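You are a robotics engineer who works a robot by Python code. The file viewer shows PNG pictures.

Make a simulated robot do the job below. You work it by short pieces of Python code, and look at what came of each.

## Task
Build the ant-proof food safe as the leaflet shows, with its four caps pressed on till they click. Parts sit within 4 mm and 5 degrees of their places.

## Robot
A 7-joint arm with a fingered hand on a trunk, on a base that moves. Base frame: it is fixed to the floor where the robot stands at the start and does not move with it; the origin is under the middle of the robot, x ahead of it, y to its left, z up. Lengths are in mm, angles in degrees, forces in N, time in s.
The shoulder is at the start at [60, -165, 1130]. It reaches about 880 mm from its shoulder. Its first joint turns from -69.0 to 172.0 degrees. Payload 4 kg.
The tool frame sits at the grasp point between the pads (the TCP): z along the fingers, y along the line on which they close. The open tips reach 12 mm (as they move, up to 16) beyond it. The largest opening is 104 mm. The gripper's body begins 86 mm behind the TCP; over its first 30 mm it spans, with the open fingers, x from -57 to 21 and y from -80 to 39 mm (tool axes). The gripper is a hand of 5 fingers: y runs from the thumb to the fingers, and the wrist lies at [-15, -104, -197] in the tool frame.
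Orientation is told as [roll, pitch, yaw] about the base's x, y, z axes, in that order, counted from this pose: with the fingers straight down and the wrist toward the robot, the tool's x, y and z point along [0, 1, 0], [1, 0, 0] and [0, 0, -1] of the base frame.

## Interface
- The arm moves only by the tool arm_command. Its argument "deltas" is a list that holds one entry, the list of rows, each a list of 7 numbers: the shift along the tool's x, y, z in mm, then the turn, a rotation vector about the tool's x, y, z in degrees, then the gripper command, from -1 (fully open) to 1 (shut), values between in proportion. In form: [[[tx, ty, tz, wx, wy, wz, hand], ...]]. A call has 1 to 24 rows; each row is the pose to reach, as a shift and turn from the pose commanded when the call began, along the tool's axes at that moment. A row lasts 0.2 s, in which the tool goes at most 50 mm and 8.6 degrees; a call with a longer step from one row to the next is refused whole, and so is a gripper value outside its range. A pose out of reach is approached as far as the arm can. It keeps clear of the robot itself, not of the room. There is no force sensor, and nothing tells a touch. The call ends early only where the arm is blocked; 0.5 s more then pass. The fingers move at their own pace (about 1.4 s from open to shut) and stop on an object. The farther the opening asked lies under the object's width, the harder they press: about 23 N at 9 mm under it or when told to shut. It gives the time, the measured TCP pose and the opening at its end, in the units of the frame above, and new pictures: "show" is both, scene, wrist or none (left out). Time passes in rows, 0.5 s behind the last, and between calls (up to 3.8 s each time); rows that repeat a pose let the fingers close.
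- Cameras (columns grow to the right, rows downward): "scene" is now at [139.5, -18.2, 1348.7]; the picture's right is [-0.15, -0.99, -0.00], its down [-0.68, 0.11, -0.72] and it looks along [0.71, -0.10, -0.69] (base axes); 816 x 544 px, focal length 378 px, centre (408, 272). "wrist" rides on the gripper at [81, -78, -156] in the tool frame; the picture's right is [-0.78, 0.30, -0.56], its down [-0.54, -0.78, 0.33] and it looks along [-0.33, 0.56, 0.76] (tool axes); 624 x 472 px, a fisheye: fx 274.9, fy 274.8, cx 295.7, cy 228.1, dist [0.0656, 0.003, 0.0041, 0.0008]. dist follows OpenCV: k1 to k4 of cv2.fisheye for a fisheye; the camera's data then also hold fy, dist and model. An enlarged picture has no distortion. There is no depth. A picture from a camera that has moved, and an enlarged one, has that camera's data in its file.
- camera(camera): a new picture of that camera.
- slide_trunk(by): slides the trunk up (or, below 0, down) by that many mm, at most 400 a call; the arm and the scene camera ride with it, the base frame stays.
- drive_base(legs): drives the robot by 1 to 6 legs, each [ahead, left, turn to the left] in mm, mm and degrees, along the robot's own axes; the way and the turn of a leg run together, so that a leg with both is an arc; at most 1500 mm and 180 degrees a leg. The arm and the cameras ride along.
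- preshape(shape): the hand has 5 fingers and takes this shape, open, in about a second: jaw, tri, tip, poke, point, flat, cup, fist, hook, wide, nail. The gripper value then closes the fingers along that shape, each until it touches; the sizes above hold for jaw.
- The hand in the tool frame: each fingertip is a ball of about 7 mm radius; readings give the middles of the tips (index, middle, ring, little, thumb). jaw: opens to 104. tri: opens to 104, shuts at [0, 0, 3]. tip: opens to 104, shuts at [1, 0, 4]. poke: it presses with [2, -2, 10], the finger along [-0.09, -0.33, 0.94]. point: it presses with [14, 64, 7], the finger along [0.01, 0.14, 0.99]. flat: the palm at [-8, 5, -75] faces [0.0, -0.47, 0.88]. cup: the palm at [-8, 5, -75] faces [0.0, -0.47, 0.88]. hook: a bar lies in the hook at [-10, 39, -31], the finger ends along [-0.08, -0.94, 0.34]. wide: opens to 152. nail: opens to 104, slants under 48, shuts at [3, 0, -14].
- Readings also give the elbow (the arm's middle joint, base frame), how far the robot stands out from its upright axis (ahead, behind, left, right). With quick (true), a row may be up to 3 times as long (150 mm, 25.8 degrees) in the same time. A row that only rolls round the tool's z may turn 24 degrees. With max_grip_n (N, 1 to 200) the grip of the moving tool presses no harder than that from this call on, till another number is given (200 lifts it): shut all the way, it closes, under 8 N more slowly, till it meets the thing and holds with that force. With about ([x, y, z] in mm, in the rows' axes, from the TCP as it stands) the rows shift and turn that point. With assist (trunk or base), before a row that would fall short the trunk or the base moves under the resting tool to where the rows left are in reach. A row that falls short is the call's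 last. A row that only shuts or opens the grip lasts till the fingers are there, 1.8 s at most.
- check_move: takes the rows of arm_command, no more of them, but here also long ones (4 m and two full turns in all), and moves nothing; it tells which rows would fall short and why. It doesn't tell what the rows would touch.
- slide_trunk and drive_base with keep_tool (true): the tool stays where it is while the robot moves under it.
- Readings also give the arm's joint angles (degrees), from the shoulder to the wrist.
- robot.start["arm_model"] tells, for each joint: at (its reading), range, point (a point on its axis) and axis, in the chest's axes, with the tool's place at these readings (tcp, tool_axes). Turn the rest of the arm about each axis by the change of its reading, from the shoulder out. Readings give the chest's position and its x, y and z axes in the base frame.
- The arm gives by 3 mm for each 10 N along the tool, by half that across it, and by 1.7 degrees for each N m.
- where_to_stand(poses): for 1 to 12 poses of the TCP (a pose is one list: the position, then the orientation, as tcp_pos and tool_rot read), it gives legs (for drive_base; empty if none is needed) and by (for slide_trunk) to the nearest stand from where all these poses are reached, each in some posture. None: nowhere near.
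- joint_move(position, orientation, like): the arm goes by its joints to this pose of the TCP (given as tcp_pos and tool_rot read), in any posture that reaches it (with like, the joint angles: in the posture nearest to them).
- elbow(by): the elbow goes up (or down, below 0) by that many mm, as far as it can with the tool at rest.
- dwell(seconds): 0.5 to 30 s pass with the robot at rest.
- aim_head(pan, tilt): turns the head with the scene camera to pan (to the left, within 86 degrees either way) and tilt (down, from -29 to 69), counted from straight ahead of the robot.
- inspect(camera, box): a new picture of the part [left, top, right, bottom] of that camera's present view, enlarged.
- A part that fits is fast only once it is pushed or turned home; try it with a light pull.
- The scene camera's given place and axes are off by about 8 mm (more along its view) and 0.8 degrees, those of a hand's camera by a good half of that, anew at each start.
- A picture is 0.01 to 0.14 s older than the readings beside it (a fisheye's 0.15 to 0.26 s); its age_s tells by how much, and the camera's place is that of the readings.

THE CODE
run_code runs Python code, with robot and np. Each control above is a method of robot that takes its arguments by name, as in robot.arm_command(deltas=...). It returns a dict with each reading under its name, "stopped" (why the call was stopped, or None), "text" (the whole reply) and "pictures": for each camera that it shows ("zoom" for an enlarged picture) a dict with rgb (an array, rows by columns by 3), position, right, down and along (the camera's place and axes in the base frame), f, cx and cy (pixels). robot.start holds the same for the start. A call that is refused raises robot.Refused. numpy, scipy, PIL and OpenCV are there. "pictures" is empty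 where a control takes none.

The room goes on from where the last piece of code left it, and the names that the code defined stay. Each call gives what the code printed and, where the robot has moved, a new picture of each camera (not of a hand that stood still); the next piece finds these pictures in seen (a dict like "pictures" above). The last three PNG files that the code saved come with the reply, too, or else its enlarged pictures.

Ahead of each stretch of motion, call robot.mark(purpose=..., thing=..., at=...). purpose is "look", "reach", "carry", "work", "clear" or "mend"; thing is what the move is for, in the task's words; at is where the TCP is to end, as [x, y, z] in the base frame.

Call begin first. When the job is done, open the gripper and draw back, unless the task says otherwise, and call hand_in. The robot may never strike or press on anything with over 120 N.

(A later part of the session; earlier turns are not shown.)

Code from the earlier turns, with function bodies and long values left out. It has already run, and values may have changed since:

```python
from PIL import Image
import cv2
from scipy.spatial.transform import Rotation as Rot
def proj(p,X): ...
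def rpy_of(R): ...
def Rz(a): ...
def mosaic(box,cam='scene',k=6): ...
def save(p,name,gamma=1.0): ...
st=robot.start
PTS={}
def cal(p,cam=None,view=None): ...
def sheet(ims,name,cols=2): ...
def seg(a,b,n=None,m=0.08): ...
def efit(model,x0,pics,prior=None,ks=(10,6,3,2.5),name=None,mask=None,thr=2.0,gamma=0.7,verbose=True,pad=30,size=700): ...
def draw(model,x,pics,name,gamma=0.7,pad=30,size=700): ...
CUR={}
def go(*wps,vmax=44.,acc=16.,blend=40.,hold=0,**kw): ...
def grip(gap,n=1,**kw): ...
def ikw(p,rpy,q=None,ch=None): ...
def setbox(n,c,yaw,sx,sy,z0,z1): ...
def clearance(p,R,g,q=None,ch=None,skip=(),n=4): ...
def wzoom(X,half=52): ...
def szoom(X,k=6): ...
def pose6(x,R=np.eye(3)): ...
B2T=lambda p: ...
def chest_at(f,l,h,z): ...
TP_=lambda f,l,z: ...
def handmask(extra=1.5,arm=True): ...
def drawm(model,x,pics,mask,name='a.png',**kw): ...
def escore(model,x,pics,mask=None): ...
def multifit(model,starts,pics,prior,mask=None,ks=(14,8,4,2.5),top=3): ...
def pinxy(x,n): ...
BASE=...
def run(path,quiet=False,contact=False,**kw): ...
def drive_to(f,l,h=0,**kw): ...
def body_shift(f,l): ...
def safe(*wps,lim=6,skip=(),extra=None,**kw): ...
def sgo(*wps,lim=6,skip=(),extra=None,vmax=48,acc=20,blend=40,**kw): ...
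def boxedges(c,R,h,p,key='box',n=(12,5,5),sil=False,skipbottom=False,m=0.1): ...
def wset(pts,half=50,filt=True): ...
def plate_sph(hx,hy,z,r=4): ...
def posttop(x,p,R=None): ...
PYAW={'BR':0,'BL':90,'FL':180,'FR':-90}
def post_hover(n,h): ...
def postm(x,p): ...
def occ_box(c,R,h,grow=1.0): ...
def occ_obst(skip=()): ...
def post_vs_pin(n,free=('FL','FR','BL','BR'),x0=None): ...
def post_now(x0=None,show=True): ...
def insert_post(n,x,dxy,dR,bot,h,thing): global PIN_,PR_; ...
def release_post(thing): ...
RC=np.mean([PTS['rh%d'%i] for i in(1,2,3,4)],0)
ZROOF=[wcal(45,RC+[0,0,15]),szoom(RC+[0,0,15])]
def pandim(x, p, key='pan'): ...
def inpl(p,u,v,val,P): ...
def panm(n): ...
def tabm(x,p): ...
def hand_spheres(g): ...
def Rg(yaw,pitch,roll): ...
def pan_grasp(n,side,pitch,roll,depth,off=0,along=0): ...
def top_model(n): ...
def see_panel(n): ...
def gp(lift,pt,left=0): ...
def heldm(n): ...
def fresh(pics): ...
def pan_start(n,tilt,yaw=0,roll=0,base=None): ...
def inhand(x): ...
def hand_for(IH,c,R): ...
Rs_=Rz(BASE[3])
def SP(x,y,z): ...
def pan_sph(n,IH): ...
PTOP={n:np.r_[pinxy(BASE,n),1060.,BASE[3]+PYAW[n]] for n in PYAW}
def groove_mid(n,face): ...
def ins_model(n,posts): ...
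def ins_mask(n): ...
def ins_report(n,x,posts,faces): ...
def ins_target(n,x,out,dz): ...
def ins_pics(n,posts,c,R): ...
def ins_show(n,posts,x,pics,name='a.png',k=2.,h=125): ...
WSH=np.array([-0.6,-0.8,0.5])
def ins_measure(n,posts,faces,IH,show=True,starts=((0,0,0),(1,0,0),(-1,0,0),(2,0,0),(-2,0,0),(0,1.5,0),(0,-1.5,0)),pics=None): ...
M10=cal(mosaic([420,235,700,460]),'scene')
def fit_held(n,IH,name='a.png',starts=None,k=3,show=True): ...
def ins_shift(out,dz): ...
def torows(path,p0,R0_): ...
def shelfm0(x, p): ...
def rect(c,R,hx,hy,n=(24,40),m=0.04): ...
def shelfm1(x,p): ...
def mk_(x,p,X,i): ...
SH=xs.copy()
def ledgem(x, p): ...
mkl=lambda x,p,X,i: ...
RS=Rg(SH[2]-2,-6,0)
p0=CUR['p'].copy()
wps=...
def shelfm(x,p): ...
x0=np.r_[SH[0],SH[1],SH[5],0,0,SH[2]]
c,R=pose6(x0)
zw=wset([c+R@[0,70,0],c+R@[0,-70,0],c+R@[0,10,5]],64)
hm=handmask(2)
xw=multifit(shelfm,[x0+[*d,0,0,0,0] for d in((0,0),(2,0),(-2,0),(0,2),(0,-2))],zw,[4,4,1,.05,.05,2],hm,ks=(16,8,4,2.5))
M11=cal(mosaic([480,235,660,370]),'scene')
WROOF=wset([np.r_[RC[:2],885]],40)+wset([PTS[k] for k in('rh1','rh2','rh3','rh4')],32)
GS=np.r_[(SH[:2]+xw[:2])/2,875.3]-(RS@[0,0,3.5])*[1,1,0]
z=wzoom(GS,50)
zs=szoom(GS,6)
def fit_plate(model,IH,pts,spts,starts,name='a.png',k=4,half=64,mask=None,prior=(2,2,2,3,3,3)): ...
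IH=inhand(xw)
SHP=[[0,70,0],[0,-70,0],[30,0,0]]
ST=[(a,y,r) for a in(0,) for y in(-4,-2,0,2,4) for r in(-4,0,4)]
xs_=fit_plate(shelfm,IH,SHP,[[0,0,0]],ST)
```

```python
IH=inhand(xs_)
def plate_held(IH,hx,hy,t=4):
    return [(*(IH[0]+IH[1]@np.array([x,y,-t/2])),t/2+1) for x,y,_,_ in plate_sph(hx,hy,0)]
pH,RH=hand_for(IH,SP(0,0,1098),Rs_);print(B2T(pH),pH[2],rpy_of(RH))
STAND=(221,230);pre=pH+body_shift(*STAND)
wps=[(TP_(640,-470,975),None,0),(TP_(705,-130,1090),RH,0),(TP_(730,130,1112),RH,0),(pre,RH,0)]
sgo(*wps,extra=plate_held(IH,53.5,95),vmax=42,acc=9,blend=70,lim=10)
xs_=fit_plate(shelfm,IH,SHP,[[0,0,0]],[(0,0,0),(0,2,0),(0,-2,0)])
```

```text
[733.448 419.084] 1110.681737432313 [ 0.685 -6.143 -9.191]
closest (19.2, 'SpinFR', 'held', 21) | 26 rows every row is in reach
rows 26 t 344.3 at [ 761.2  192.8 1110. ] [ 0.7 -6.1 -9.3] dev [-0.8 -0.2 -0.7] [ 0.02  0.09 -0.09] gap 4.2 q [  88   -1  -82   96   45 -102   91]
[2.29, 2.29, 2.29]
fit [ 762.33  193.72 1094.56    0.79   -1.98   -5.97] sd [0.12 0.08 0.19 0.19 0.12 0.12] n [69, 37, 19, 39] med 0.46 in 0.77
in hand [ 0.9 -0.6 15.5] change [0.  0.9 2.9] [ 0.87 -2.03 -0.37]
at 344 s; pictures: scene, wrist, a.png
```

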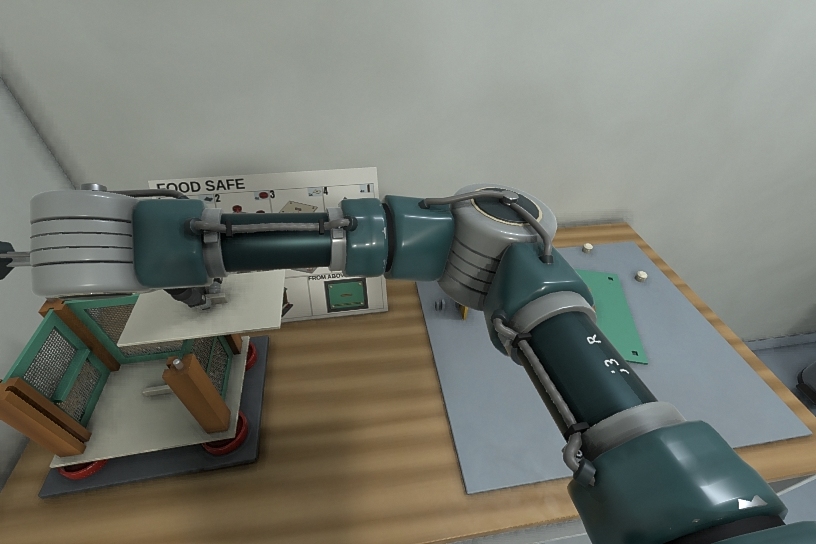

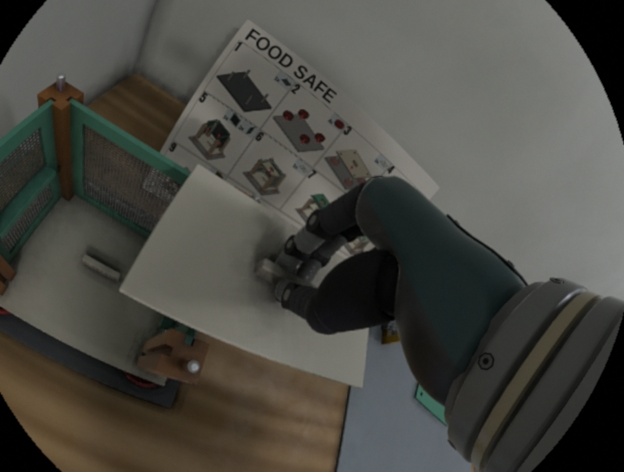

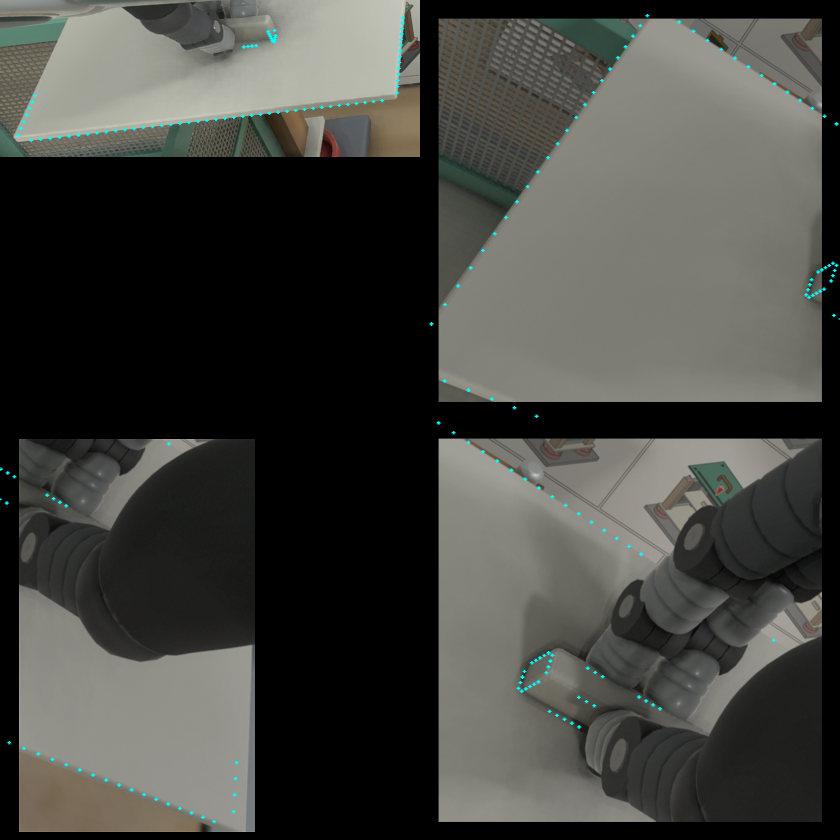

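```python
drive_to(*STAND)
p,R=hand_for(IH,SP(0.7,0.3,1060+4+7),Rs_);print((p-CUR['p']).round(1))
sgo((p+[0,0,17],R,0),(p,R,0),vmax=12,acc=6,blend=6,hold=4,extra=plate_held(IH,53.5,95),lim=2)
def shelfb(x,p):
    c,R=pose6(x)
    return boxedges(c-R[:,2]*2,R,np.array([53.4,94.85,2]),p,key='sp',n=(30,44,2),m=0.02,sil=True)+boxedges(c+R@[0,0,6.7],R,np.array([3.9,23.9,6.7]),p,key='sr',n=(4,14,5),m=0.2)
QS=['FL','BL','BR','FR']
def plate_ins(heldmodel,box,IH,qs=QS,prior=(1.5,1.5,1,1,1,2),starts=((0,0,0),(0,1.5,0),(0,-1.5,0)),extra_s=(),extra_w=(),aim=None,topm=None):
    c=CUR['p']+CUR['R']@IH[0];R=CUR['R']@IH[1];hm=handmask(2);topm=topm or posttop
    aim=aim or {q:PTOP[q][:3] for q in qs}
    sp=[szoom(aim[q],6) for q in qs]+[szoom(c+R@e,4) for e in extra_s];wp=[];wq=[]
    for q in qs:
        w=wset([aim[q]],40)
        if w:wp+=w;wq.append(q)
    wp+=wset([c+R@e for e in extra_w],64)
    for p in wp:p['isw']=True
    def mod(x,p):
        L=heldmodel(x[:6],p);p['nheld']=sum(len(l) for l in L)
        for i,q in enumerate(qs):L=L+topm(x[6+4*i:10+4*i],p)
        return [l+x[-3:] for l in L] if p.get('isw') else L
    def mk(x,p,X,i):
        c,R=pose6(x);ok=hm(x,p,X,i);k=p['nheld'];sh=x[-3:] if p.get('isw') else 0
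        ok[k:]&=box(c+sh,R)(x,p,X[k:],i);ok[:k]&=occ_obst()(x,p,X[:k],i);return ok
    P=sp+wp;pr=[*prior]+[1.5,1.5,.3,1.5]*len(qs)+[1.2]*3;res=[]
    for s in starts:
        x0=np.r_[pan_start(None,*s,base=(c,R)),np.concatenate([PTOP[q] for q in qs]),WSH];fresh(P)
        x=efit(mod,x0,P,prior=pr,mask=mk,ks=(10,6,4,2.5),verbose=False);res.append((escore(mod,x,P,mk),x))
    res.sort(key=lambda r:-r[0]);print([round(float(r[0]),2) for r in res]);fresh(P)
    x=efit(mod,res[0][1],P,prior=pr,mask=mk,ks=(4,2.5),verbose=False);ims=[]
    for p,q in list(zip(sp,qs))+list(zip(wp,wq)):
        X=np.concatenate(mod(x,p));ok=mk(x,p,X,0);u,v=proj(p,aim[q]);im=(255*(p['rgb']/255.)**0.8).astype(np.uint8);k=1.5;h=135
        M=np.array([[k,0,k*(h-u)],[0,k,k*(h-v)]]);im=cv2.warpAffine(im,M,(int(2*h*k),)*2,flags=cv2.INTER_CUBIC)
        for a in proj(p,X[ok]):
            a=M@np.r_[a,1];cv2.circle(im,(int(round(a[0])),int(round(a[1]))),1,(0,200,255),-1)
        cv2.putText(im,q,(5,20),0,0.7,(255,255,0),2);ims.append(im)
    while len(ims)<8:ims.append(np.zeros_like(ims[0]))
    Image.fromarray(np.vstack([np.hstack(ims[:4]),np.hstack(ims[4:8])])).save('a.png')
    J=inhand(x);print('in hand',J[0].round(1),'change',(J[0]-IH[0]).round(1),Rot.from_matrix(IH[1].T@J[1]).as_rotvec(degrees=True).round(2),'wsh',x[-3:].round(2))
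    c,R=pose6(x);print('held (safe axes)',((c-SP(0,0,0))@Rs_).round(2),Rot.from_matrix(Rs_.T@R).as_rotvec(degrees=True).round(2))
    for i,q in enumerate(qs):
        y=x[6+4*i:10+4*i];print(q,'dev',((y[:3]-np.r_[pinxy(BASE,q),1060])@Rs_).round(2),round(y[3]-PYAW[q]-BASE[3],1))
    return x
shbox=lambda c,R:occ_box(c-R[:,2]*2,R,[53.5,95,2],0.7)
xj=plate_ins(shelfb,shbox,IH,extra_w=[[0,60,0],[-30,-70,0]])
```

```text
t 346.2 base [222.4 231.8] 0.1 tcp [ 779.2  329.2 1109.9] [734.  420.5] [ 0.79 -6.05 -9.21] gap 4.3 None
[  0.   -1.1 -26.2]
closest (6.1, 'SpostBL', 'held', 4) | 5 rows every row is in reach
rows 9 t 348.0 at [ 778.8  327.5 1084.2] [ 0.7 -6.1 -9.3] dev [-1.  -1.3  1.1] [ 0.09 -0.01 -0.22] gap 4.7 q [  86    0  -84   96   43 -100   92]
[1.39, 1.39, 1.31]
in hand [ 0.6 -0.3 13. ] change [-0.3  1.3  0.4] [ 0.43 -0.07  0.17] wsh [-0.72 -0.    0.04]
held (safe axes) [   1.59   -0.73 1071.21] [ 0.47 -0.07  0.05]
FL dev [0.86 0.49 0.16] -0.4
BL dev [0.53 0.43 0.14] -0.3
BR dev [1.04 0.47 0.  ] -0.3
FR dev [0.78 0.35 0.13] 0.2
at 348 s; pictures: scene, wrist, a.png
```

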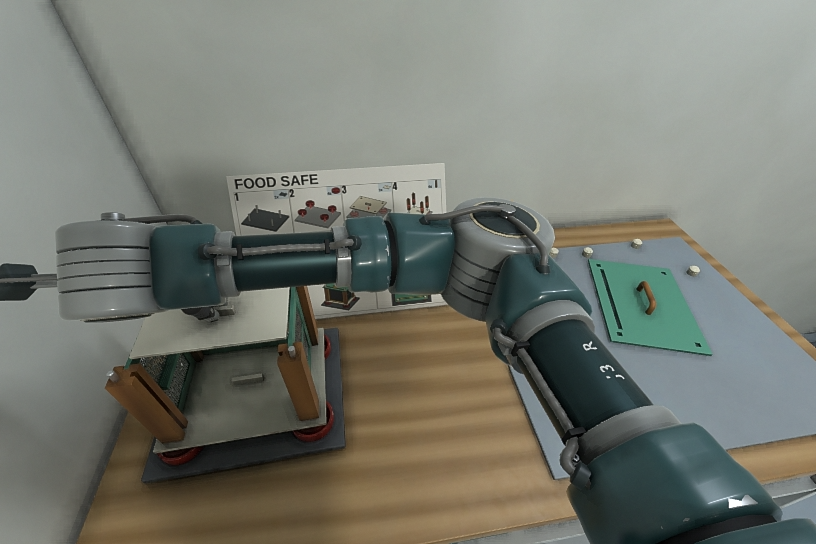

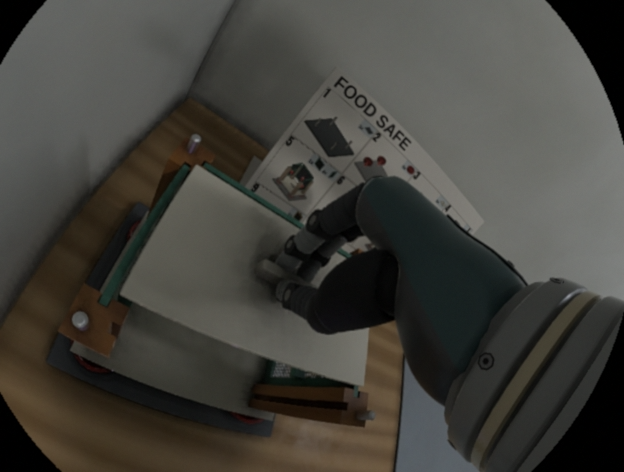

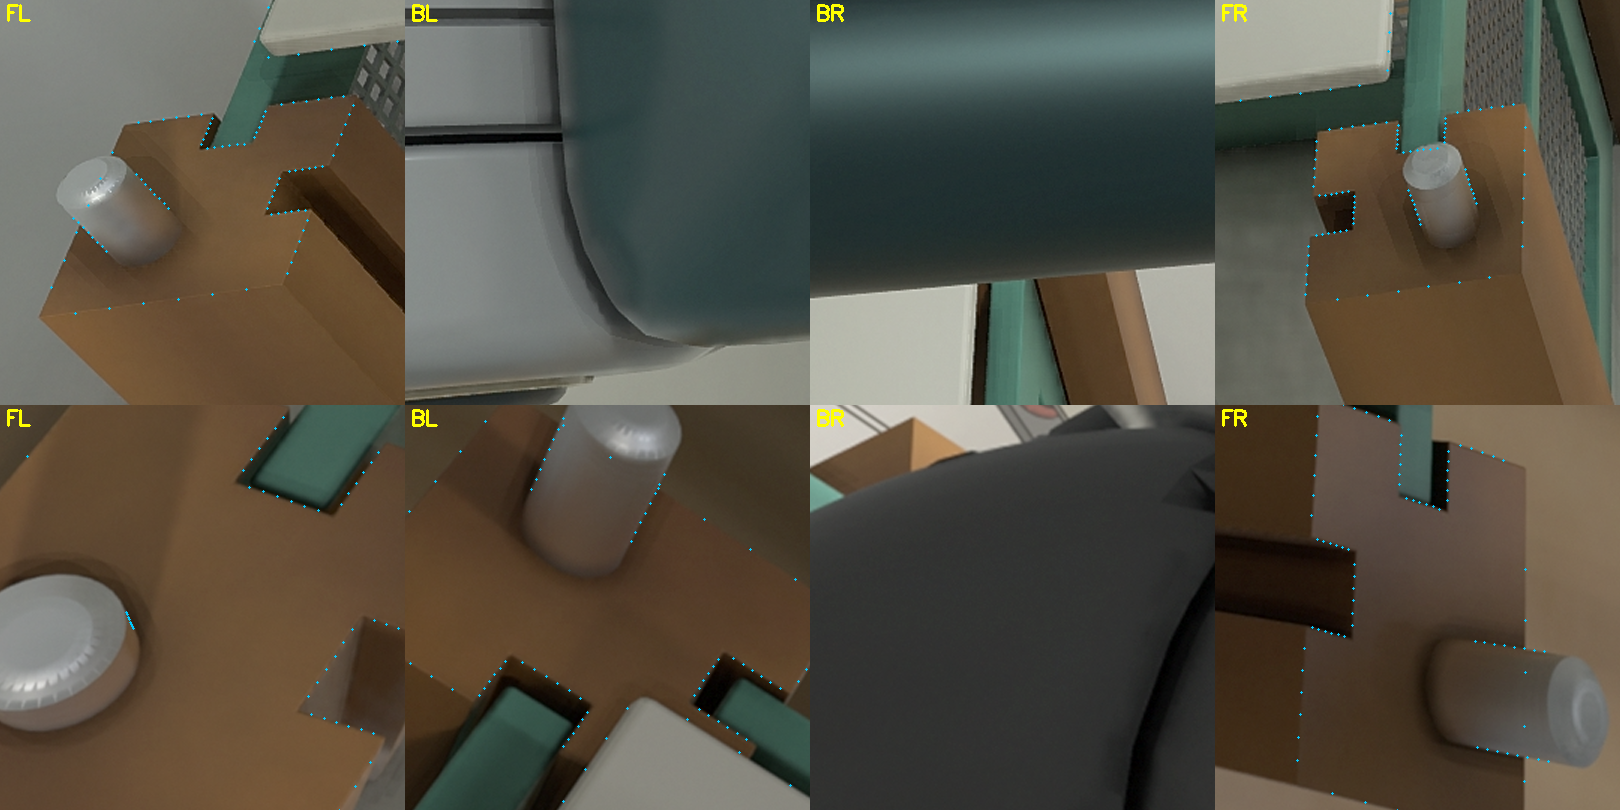

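```python
IH=inhand(xj)
p,R=hand_for(IH,SP(0.8,0.43,1060+4+4),Rs_);print((p-CUR['p']).round(2))
go((p,R,0),(p-[0,0,17],R,0),vmax=3.2,acc=3,blend=1,hold=2,contact=True)
xj=plate_ins(shelfb,shbox,IH,extra_w=[[0,60,0],[-30,-70,0]],starts=((0,0,0),(0,1,0),(0,-1,0)))
```

```text
[-0.65  1.33 -3.21]
rows 10 t 350.1 at [ 778.1  328.8 1064. ] [ 0.3 -6.1 -9.3] dev [-0.8  0.5 -0. ] [0.04 0.21 0.11] gap 4.7 q [ 84  -1 -85  96  41 -99  93]
[1.3, 1.29, 1.28]
in hand [ 0.8 -0.1 13.9] change [0.3 0.2 0.8] [-1.02 -1.37 -0.78] wsh [-0.17 -0.49  0.68]
held (safe axes) [   1.09    0.69 1050.19] [-1.02 -1.37 -0.78]
FL dev [ 1.18  0.78 -0.25] -0.5
BL dev [0.94 0.54 0.19] -0.2
BR dev [1.04 0.47 0.  ] -0.3
FR dev [ 0.84  0.35 -0.02] 0.1
at 350 s; pictures: scene, wrist, a.png
```

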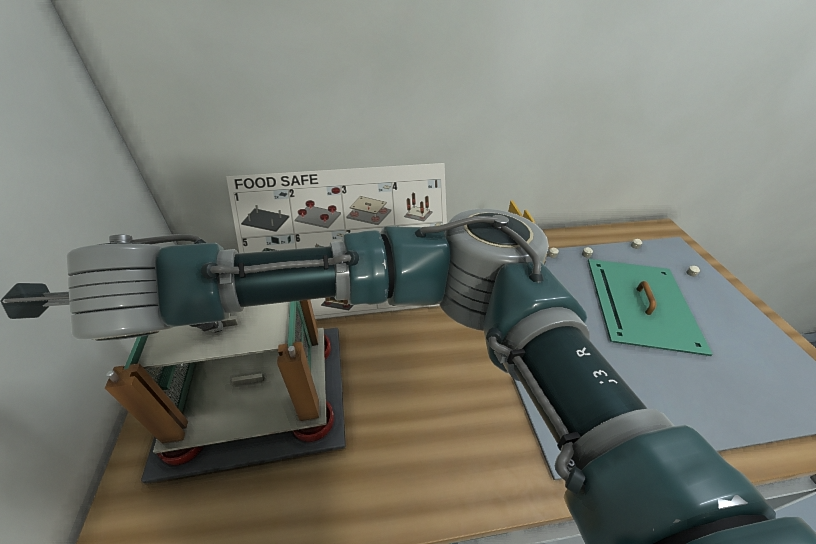

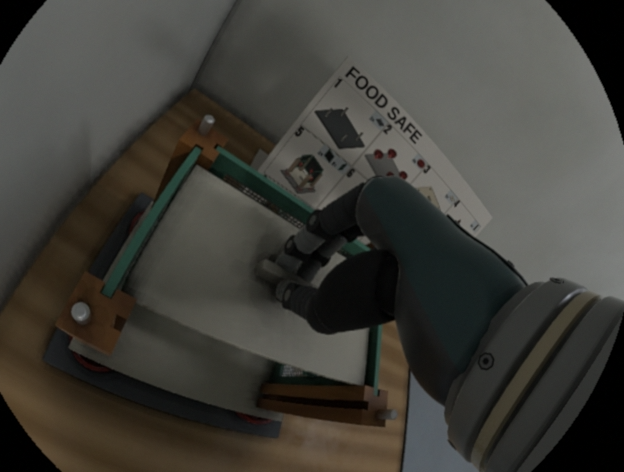

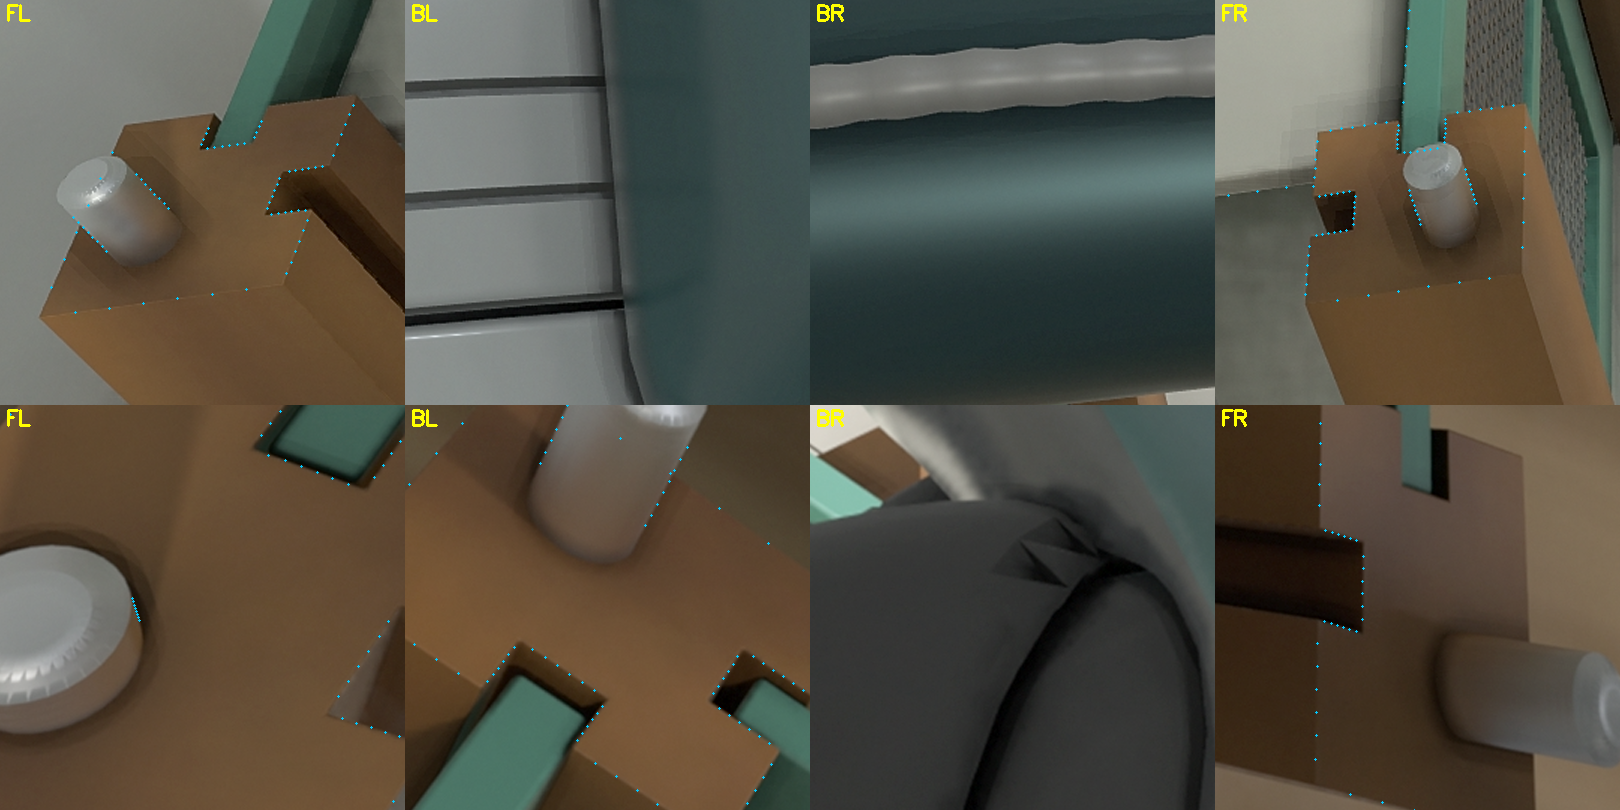

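```python
p0=CUR['p'].copy();pe=np.r_[p0[:2]+(Rs_@[-0.3,-0.2,0])[:2],998.0]
print(clearance(pe,CUR['R'],20,q=None))
sgo((pe+[0,0,8],None,0,16),(pe,None,0,3),blend=2,acc=7,hold=2,contact=True,lim=5)
zs=szoom(SP(-40,0,985),4);zw=wzoom(SP(0,85,985),60);sheet([zs['rgb'],zw['rgb']],'a.png')
```

```text
[(18.5, 'Sback', 'h[-9, 46, -34]'), (39.9, 'Sright', 'h[-45, 18, -72]'), (43.6, 'SpostFR', 'h[-39, -35, -104]'), (50.1, 'SpostBR', 'h[-45, 18, -72]')]
closest (18.4, 'Sback', 'h[-9, 46, -34]', 3) | 9 rows every row is in reach
rows 11 t 352.4 at [777.8 328.6 998. ] [ 0.3 -6.1 -9.3] dev [0.1 1.  3.5] [ 0.34 -0.05  0.17] gap 4.8 q [ 79  -1 -91  94  36 -95  95]
at 352 s; pictures: scene, wrist, a.png
```

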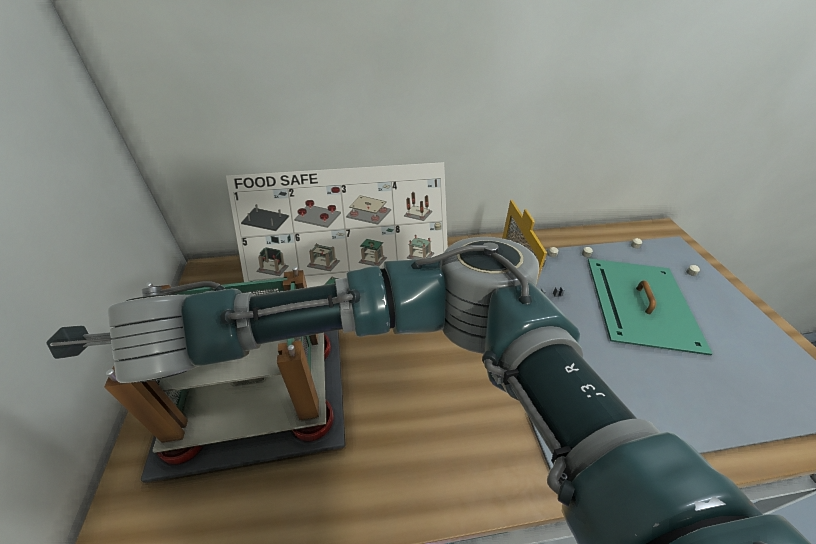

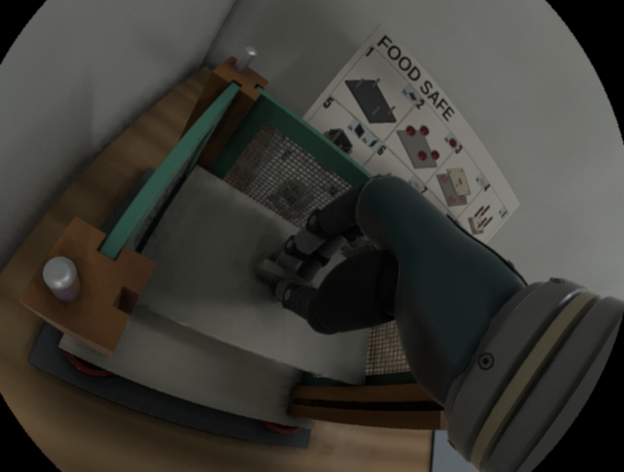

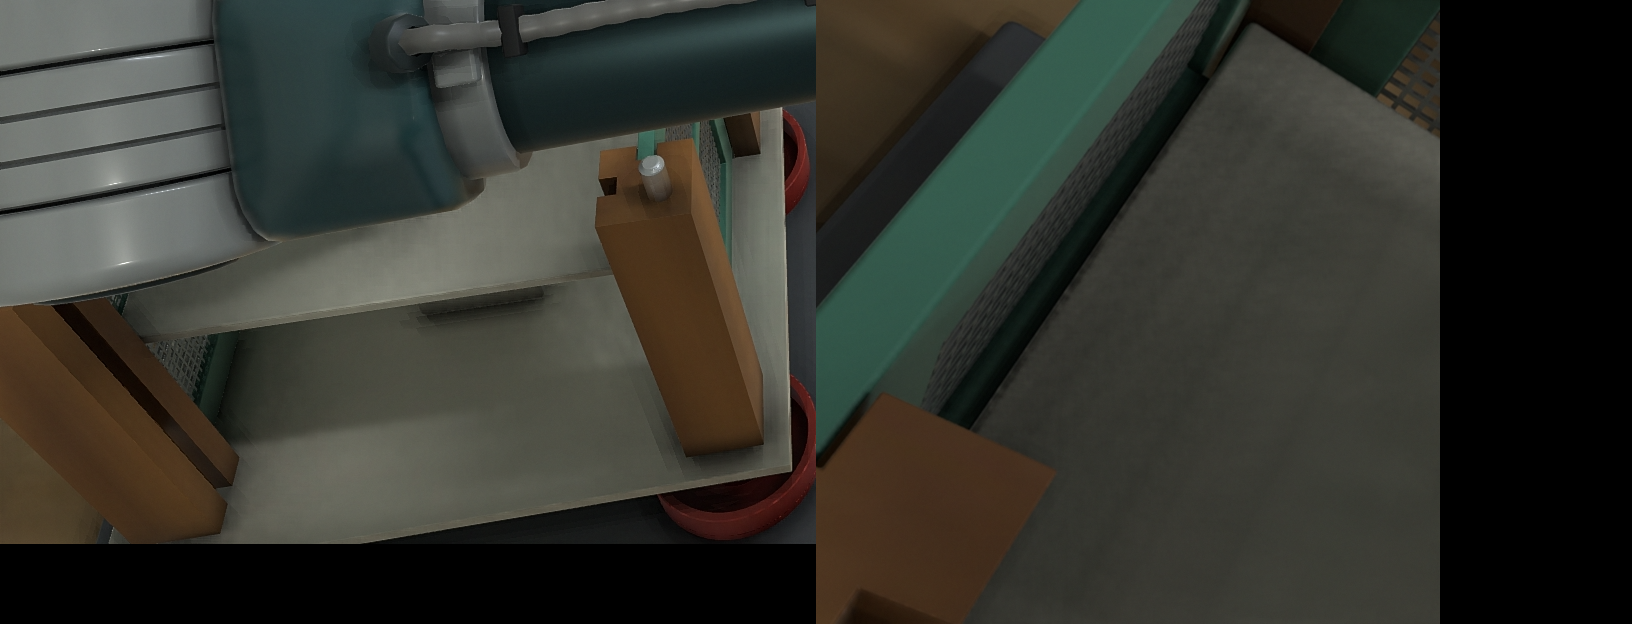

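```python
print(RC,[PTS[k].round(1) for k in('rf1','rf2','rf3','rf4','rh1','rh2','rh3','rh4')],len(ZROOF),[p['position'].round() for p in ZROOF])
def cut(p,X,h=150,k=2.0,g=0.8):
    u,v=proj(p,np.array(X,float));im=(255*(p['rgb']/255.)**g).astype(np.uint8)
    return cv2.warpAffine(im,np.array([[k,0,k*(h-u)],[0,k,k*(h-v)]]),(int(2*h*k),)*2,flags=cv2.INTER_CUBIC)
hc=np.r_[RC[:2],885]
sheet([cut(WROOF[0],hc,300,1),cut(M10,hc,150),cut(M11,hc,150)]+[cut(z,hc,200,1.5) for z in ZROOF[:3]],'a.png',cols=3)
```

```text
[ 780.005 -491.091  865.604] [array([ 932.9, -458.5,  865.7]), array([ 851.7, -627.7,  865.6]), array([ 627.2, -523. ,  865.5]), array([ 707.7, -353.1,  865.5]), array([ 907.3, -467.7,  865.7]), array([ 843. , -603.2,  865.5]), array([ 652.7, -514.4,  865.5]), array([ 717. , -379. ,  865.7])] 2 [array([ 565., -581., 1201.]), array([ 318.,  -66., 1484.])]
at 352 s; pictures: a.png
```

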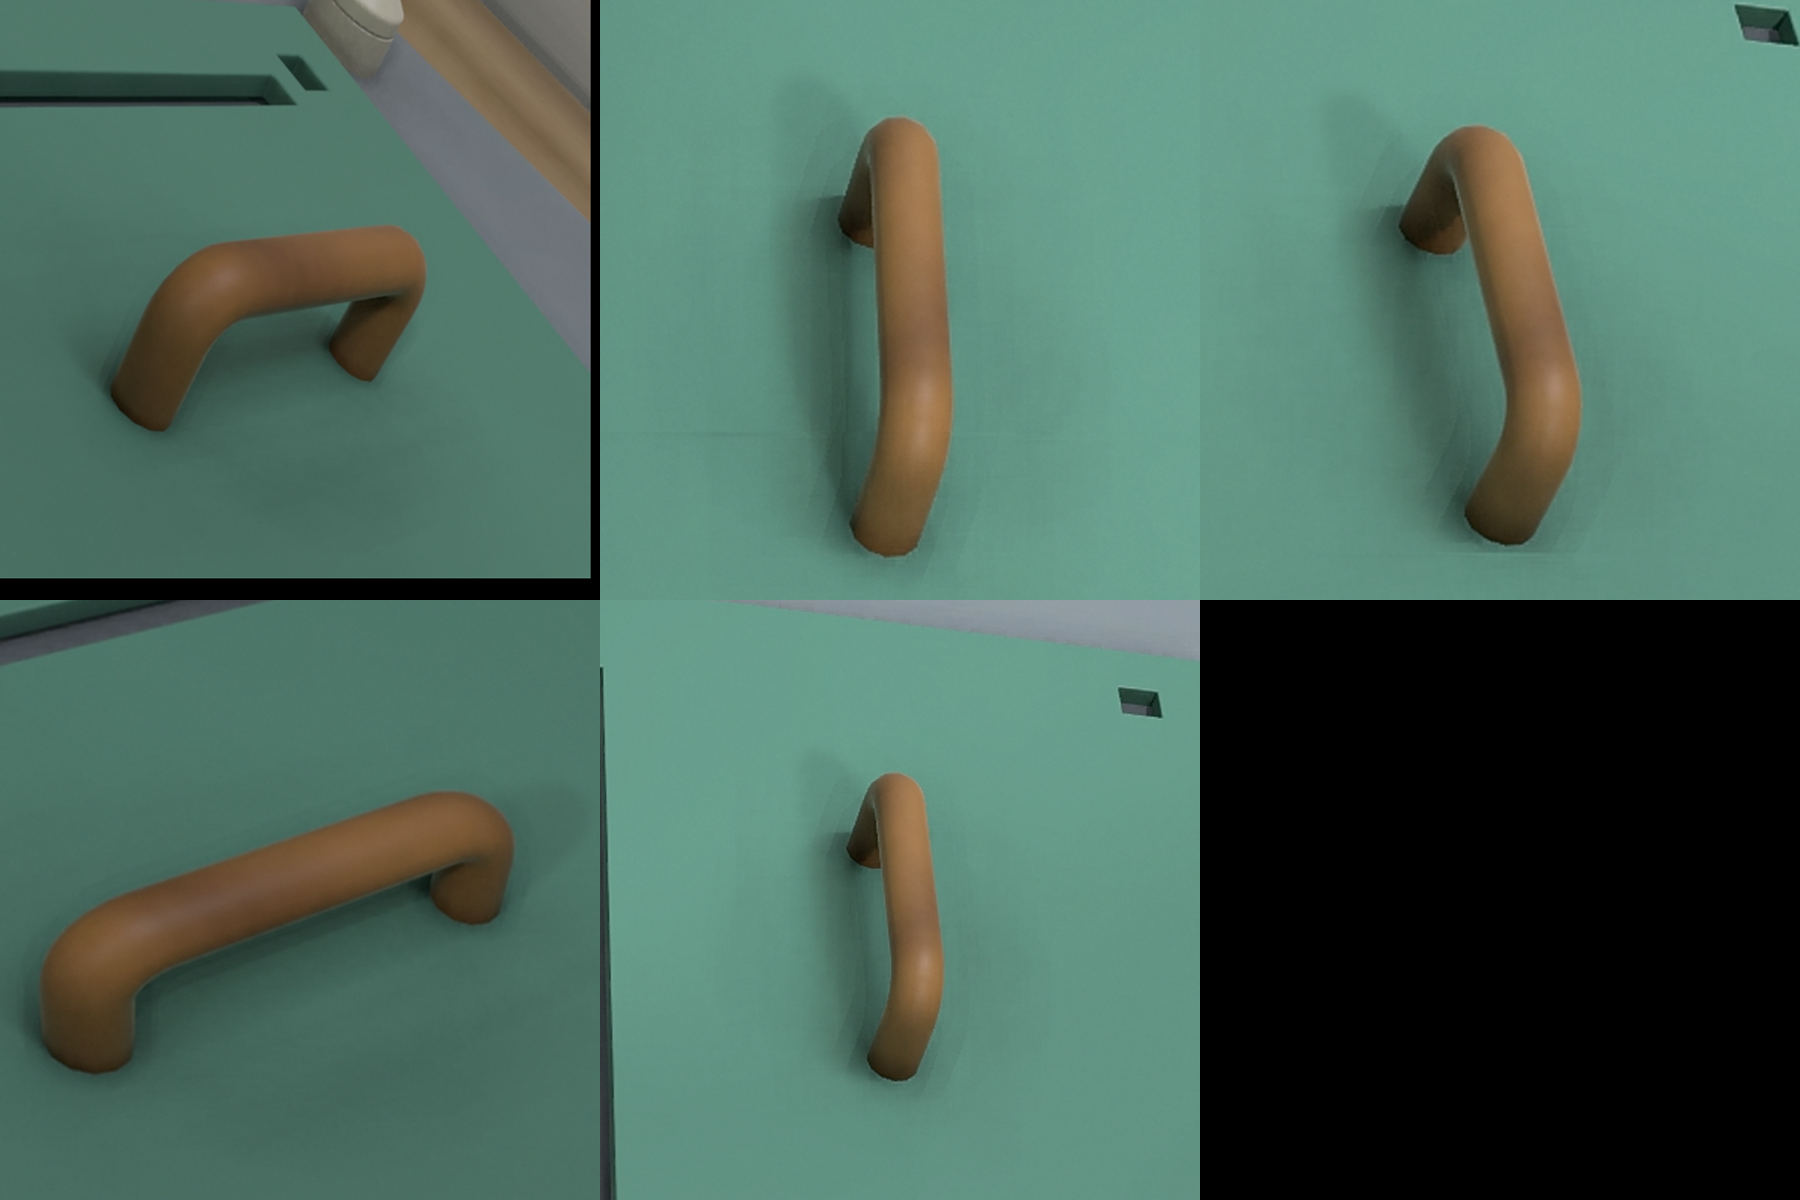

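```python
def barsil(a,b,r,p,n=10):
    a=np.array(a);b=np.array(b);d=(b-a)/np.linalg.norm(b-a);v=p['position']-a;v-=d*(v@d);L=np.linalg.norm(v);v/=L;w=np.cross(d,v);s=r/L;cc=np.sqrt(1-s*s)
    return [seg(a+r*(s*v+k*cc*w),b+r*(s*v+k*cc*w),n=n,m=0.02) for k in(-1,1)]
def roof_curves(c,R,D,p,handle=True):
    hx,hy,hh,sx,sw,sl,bz,br,bl=D
    L=rect(c,R,hx,hy,n=(36,48),m=0.02)
    for a in(-1,1):
        for b in(-1,1):L+=rect(c+R@[75*a,105*b,0],R,hh,hh,n=(5,5),m=0.2)
    L+=rect(c+R@[sx,0,0],R,sw,sl,n=(5,30),m=0.1)
    if handle:
        L+=barsil(c+R@[0,-bl+12,bz],c+R@[0,bl-12,bz],br,p,14)
        for b in(-1,1):L+=barsil(c+R@[0,b*bl,3],c+R@[0,b*bl,bz-13],br,p,6)
    return L
def roofm0(x,p):return roof_curves(np.array(x[:3]),Rz(x[3]),x[4:],p)
pics=[M10,M11,ZROOF[0],ZROOF[1],WROOF[0]]
x0=[780.0,-491.1,865.6,-115.1,93.5,124,5,-70,4.5,92,28,6,35]
xr=efit(roofm0,x0,pics,prior=[2,2,1,1,2,2,1,3,2,3,4,1,4],ks=(14,8,4,2.5),name='a.png',size=700)
```

```text
fit [ 779.65 -490.59  866.4  -115.05   94.44  124.66    5.02  -69.73    4.32   91.72   25.09    5.8    35.02] sd [0.07 0.05 0.05 0.03 0.05 0.1  0.08 0.06 0.04 0.19 0.12 0.04 0.12] n [366, 369, 155, 306, 149] med 0.52 in 0.83
at 352 s; pictures: none, as the robot has not moved
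```

```python
draw(roofm0,xr,[M10,ZROOF[0],WROOF[0],M11],'b.png',0.8,30,700)
RD=xr[4:].copy();RX=np.r_[xr[:3],0,0,xr[3]]
for pt,roll in((-5,0),):
    RGR=Rg(xr[3]-2,pt,roll);GR=np.r_[xr[:2],xr[2]+RD[6]]-RGR@[0,0,3.5];RP=Rz(BASE[3]-xr[3])@RGR
    print(B2T(GR))
    for f,l,z in[(221,-200,1262),(221,-120,1262),(221,-40,1262),(221,40,1262),(221,120,1262),(221,200,1262)]:
        ch=chest_at(f,l,0,z);o,C=ch
        r=[ikw(GR+[0,0,d],RGR,ch=ch,q=[88,23,-99,47,61,-94,120]) for d in(0,100,220)]+[ikw(SP(0,0,zz),RP,ch=ch,q=[95,2,-99,82,57,-88,81]) for zz in(1125,)]
        print(f,l,z,[(a[0].round(),round(a[1],1),round((o+C@a[3])[2])) for a in r])
```

```text
[ 833.09  -392.982]
221 -200 1262 [(array([  81.,   15., -111.,   51.,   76., -103.,  148.]), np.float64(0.0), 1205), (array([  97.,   17., -121.,   60.,   89., -105.,  149.]), np.float64(0.0), 1291), (array([ 112.,   16., -127.,   61.,  100., -110.,  143.]), np.float64(0.0), 1373), (array([ 89., -19., -90.,  70.,  42., -50.,  98.]), np.float64(179.2), 1259)]
221 -120 1262 [(array([  80.,   24., -108.,   53.,   70., -101.,  143.]), np.float64(0.0), 1204), (array([  96.,   26., -118.,   62.,   82., -104.,  143.]), np.float64(0.0), 1286), (array([ 111.,   25., -126.,   64.,   92., -109.,  138.]), np.float64(0.0), 1367), (array([ 92., -19., -90.,  70.,  47., -59.,  96.]), np.float64(123.7), 1275)]
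221 -40 1262 [(array([  78.,   31., -102.,   51.,   62.,  -98.,  134.]), np.float64(0.0), 1195), (array([  93.,   34., -113.,   61.,   74., -103.,  135.]), np.float64(0.0), 1273), (array([ 109.,   34., -122.,   62.,   83., -108.,  130.]), np.float64(0.0), 1351), (array([ 95., -19., -90.,  71.,  51., -69.,  94.]), np.float64(76.2), 1292)]
221 40 1262 [(array([ 74.,  35., -93.,  44.,  54., -95., 124.]), np.float64(0.0), 1181), (array([  89.,   40., -106.,   54.,   65., -100.,  124.]), np.float64(0.0), 1255), (array([ 106.,   40., -116.,   56.,   73., -106.,  119.]), np.float64(0.0), 1329), (array([ 98., -19., -90.,  71.,  55., -80.,  93.]), np.float64(35.5), 1304)]
221 120 1262 [(array([ 69.,  34., -74.,  27.,  38., -88., 109.]), np.float64(0.0), 1162), (array([ 84.,  42., -95.,  42.,  55., -96., 111.]), np.float64(0.0), 1233), (array([ 100.,   43., -105.,   44.,   61., -103.,  106.]), np.float64(0.0), 1303), (array([103., -19., -95.,  72.,  63., -86.,  93.]), np.float64(0.0), 1334)]
221 200 1262 [(array([ 71.,  31., -76.,   7.,  40., -73.,  98.]), np.float64(10.9), 1171), (array([ 81.,  32., -75.,   9.,  37., -82.,  91.]), np.float64(1.4), 1220), (array([ 91.,  35., -68.,  14.,  27., -93.,  85.]), np.float64(0.2), 1276), (array([107.,  -5., -98.,  89.,  65., -85.,  98.]), np.float64(0.0), 1359)]
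at 352 s; pictures: b.png
```

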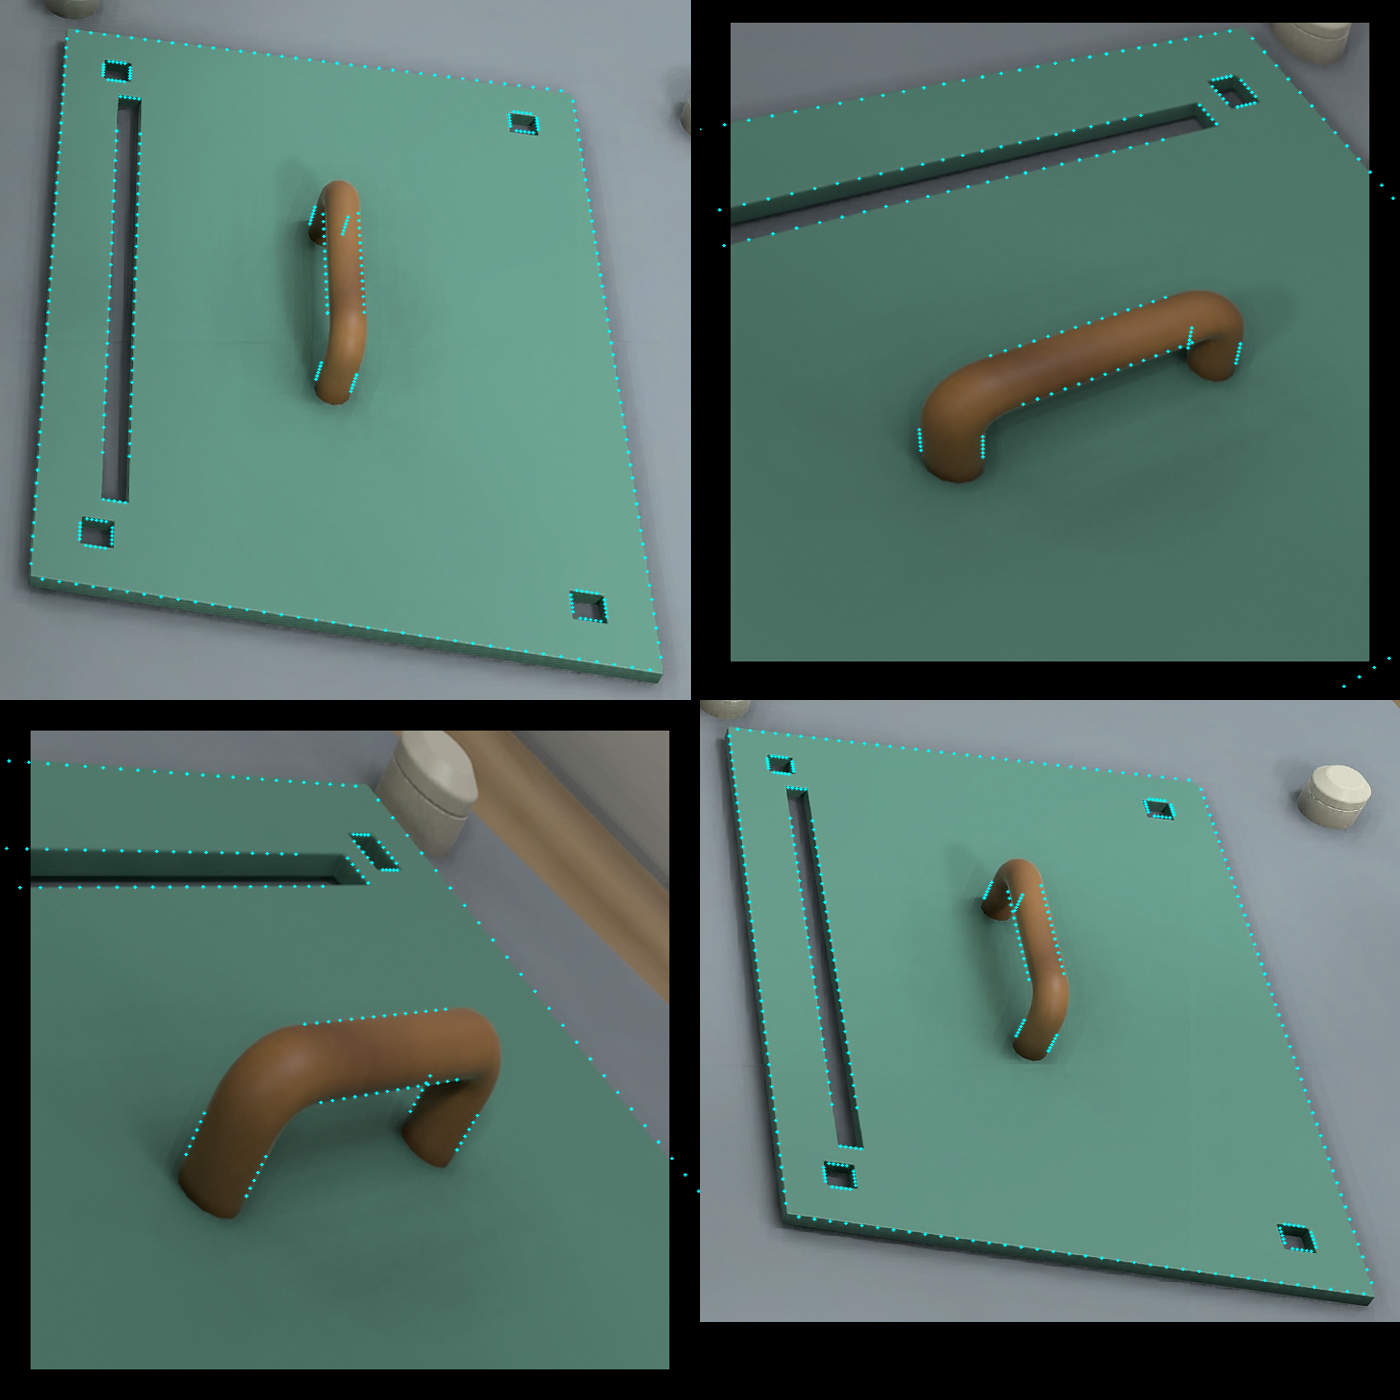

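```python
p0=CUR['p'].copy()
robot.mark(purpose='clear',thing='shelf',at=(p0+[0,-80,120]).round(0).tolist())
run([(p0+[0,0,2.5],CUR['R'],20)],contact=True)
print(st['finger_gap'])
```

```text
rows 1 t 353.2 at [ 777.8  328.6 1000.5] [ 0.3 -6.1 -9.3] dev [-0.3  0.8  0.8] [0.3  0.06 0.17] gap 8.5 q [ 79   0 -91  95  36 -95  95]
8.5
at 353 s; pictures: scene, wrist
```

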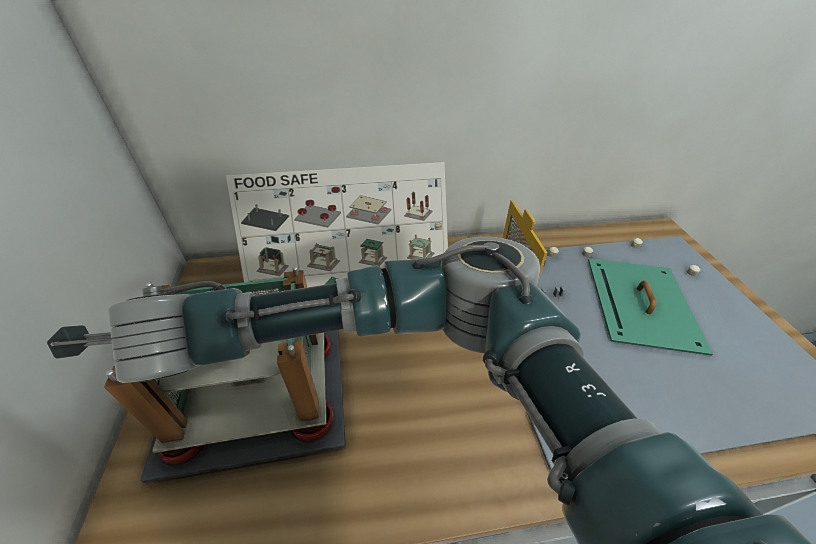

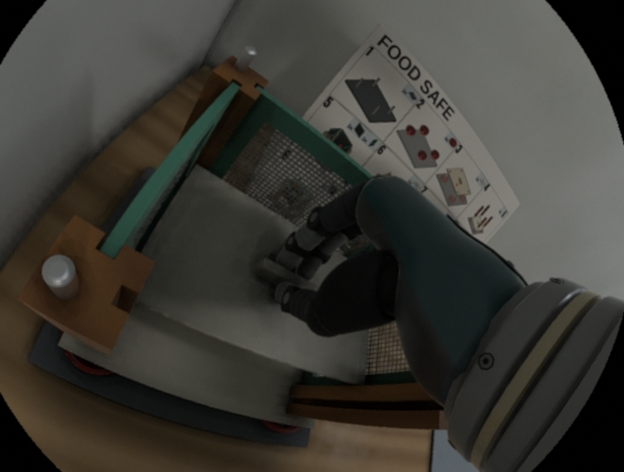

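```python
setbox('Sshelf',SP(0,0,0),BASE[3],107,190,984,988)
p0=CUR['p'].copy()
wps=[(p0+[0,0,1],None,20,1),(p0+[-3,0,100],None,22,30),(p0+[-5,-70,125],Rz(-8)@CUR['R'],24)]
safe(*wps,skip=('Sshelf',),blend=20,vmax=36,acc=14)
grip(20,contact=True);print(st['finger_gap'])
go(*wps[1:],blend=25,vmax=36,acc=14)
zs=szoom(SP(0,0,1000),3);save(zs,'b.png')
drive_to(221,0)
```

```text
closest (18.5, 'Sback', 'h[-9, 46, -34]', 0) | 9 rows every row is in reach
rows 1 t 354.0 at [ 777.8  328.6 1000.5] [ 0.3 -6.1 -9.3] dev [ 0.8 -0.1  2.1] [ 0.16  0.12 -0.01] gap 20.2 q [ 79   0 -90  95  36 -95  95]
20.2
rows 8 t 356.0 at [ 772.7  258.  1125.7] [  0.5  -5.9 -17.2] dev [-0.1 -0.8  0.3] [0.29 0.1  0.19] gap 22.5 q [  89    8  -80  104   47 -108   95]
t 358.4 base [218.8   4.2] -0.5 tcp [ 742.3   31.6 1125.8] [733.1 120.7] [  0.47  -5.97 -17.18] gap 22.6 None
at 358 s; pictures: scene, wrist, b.png
```

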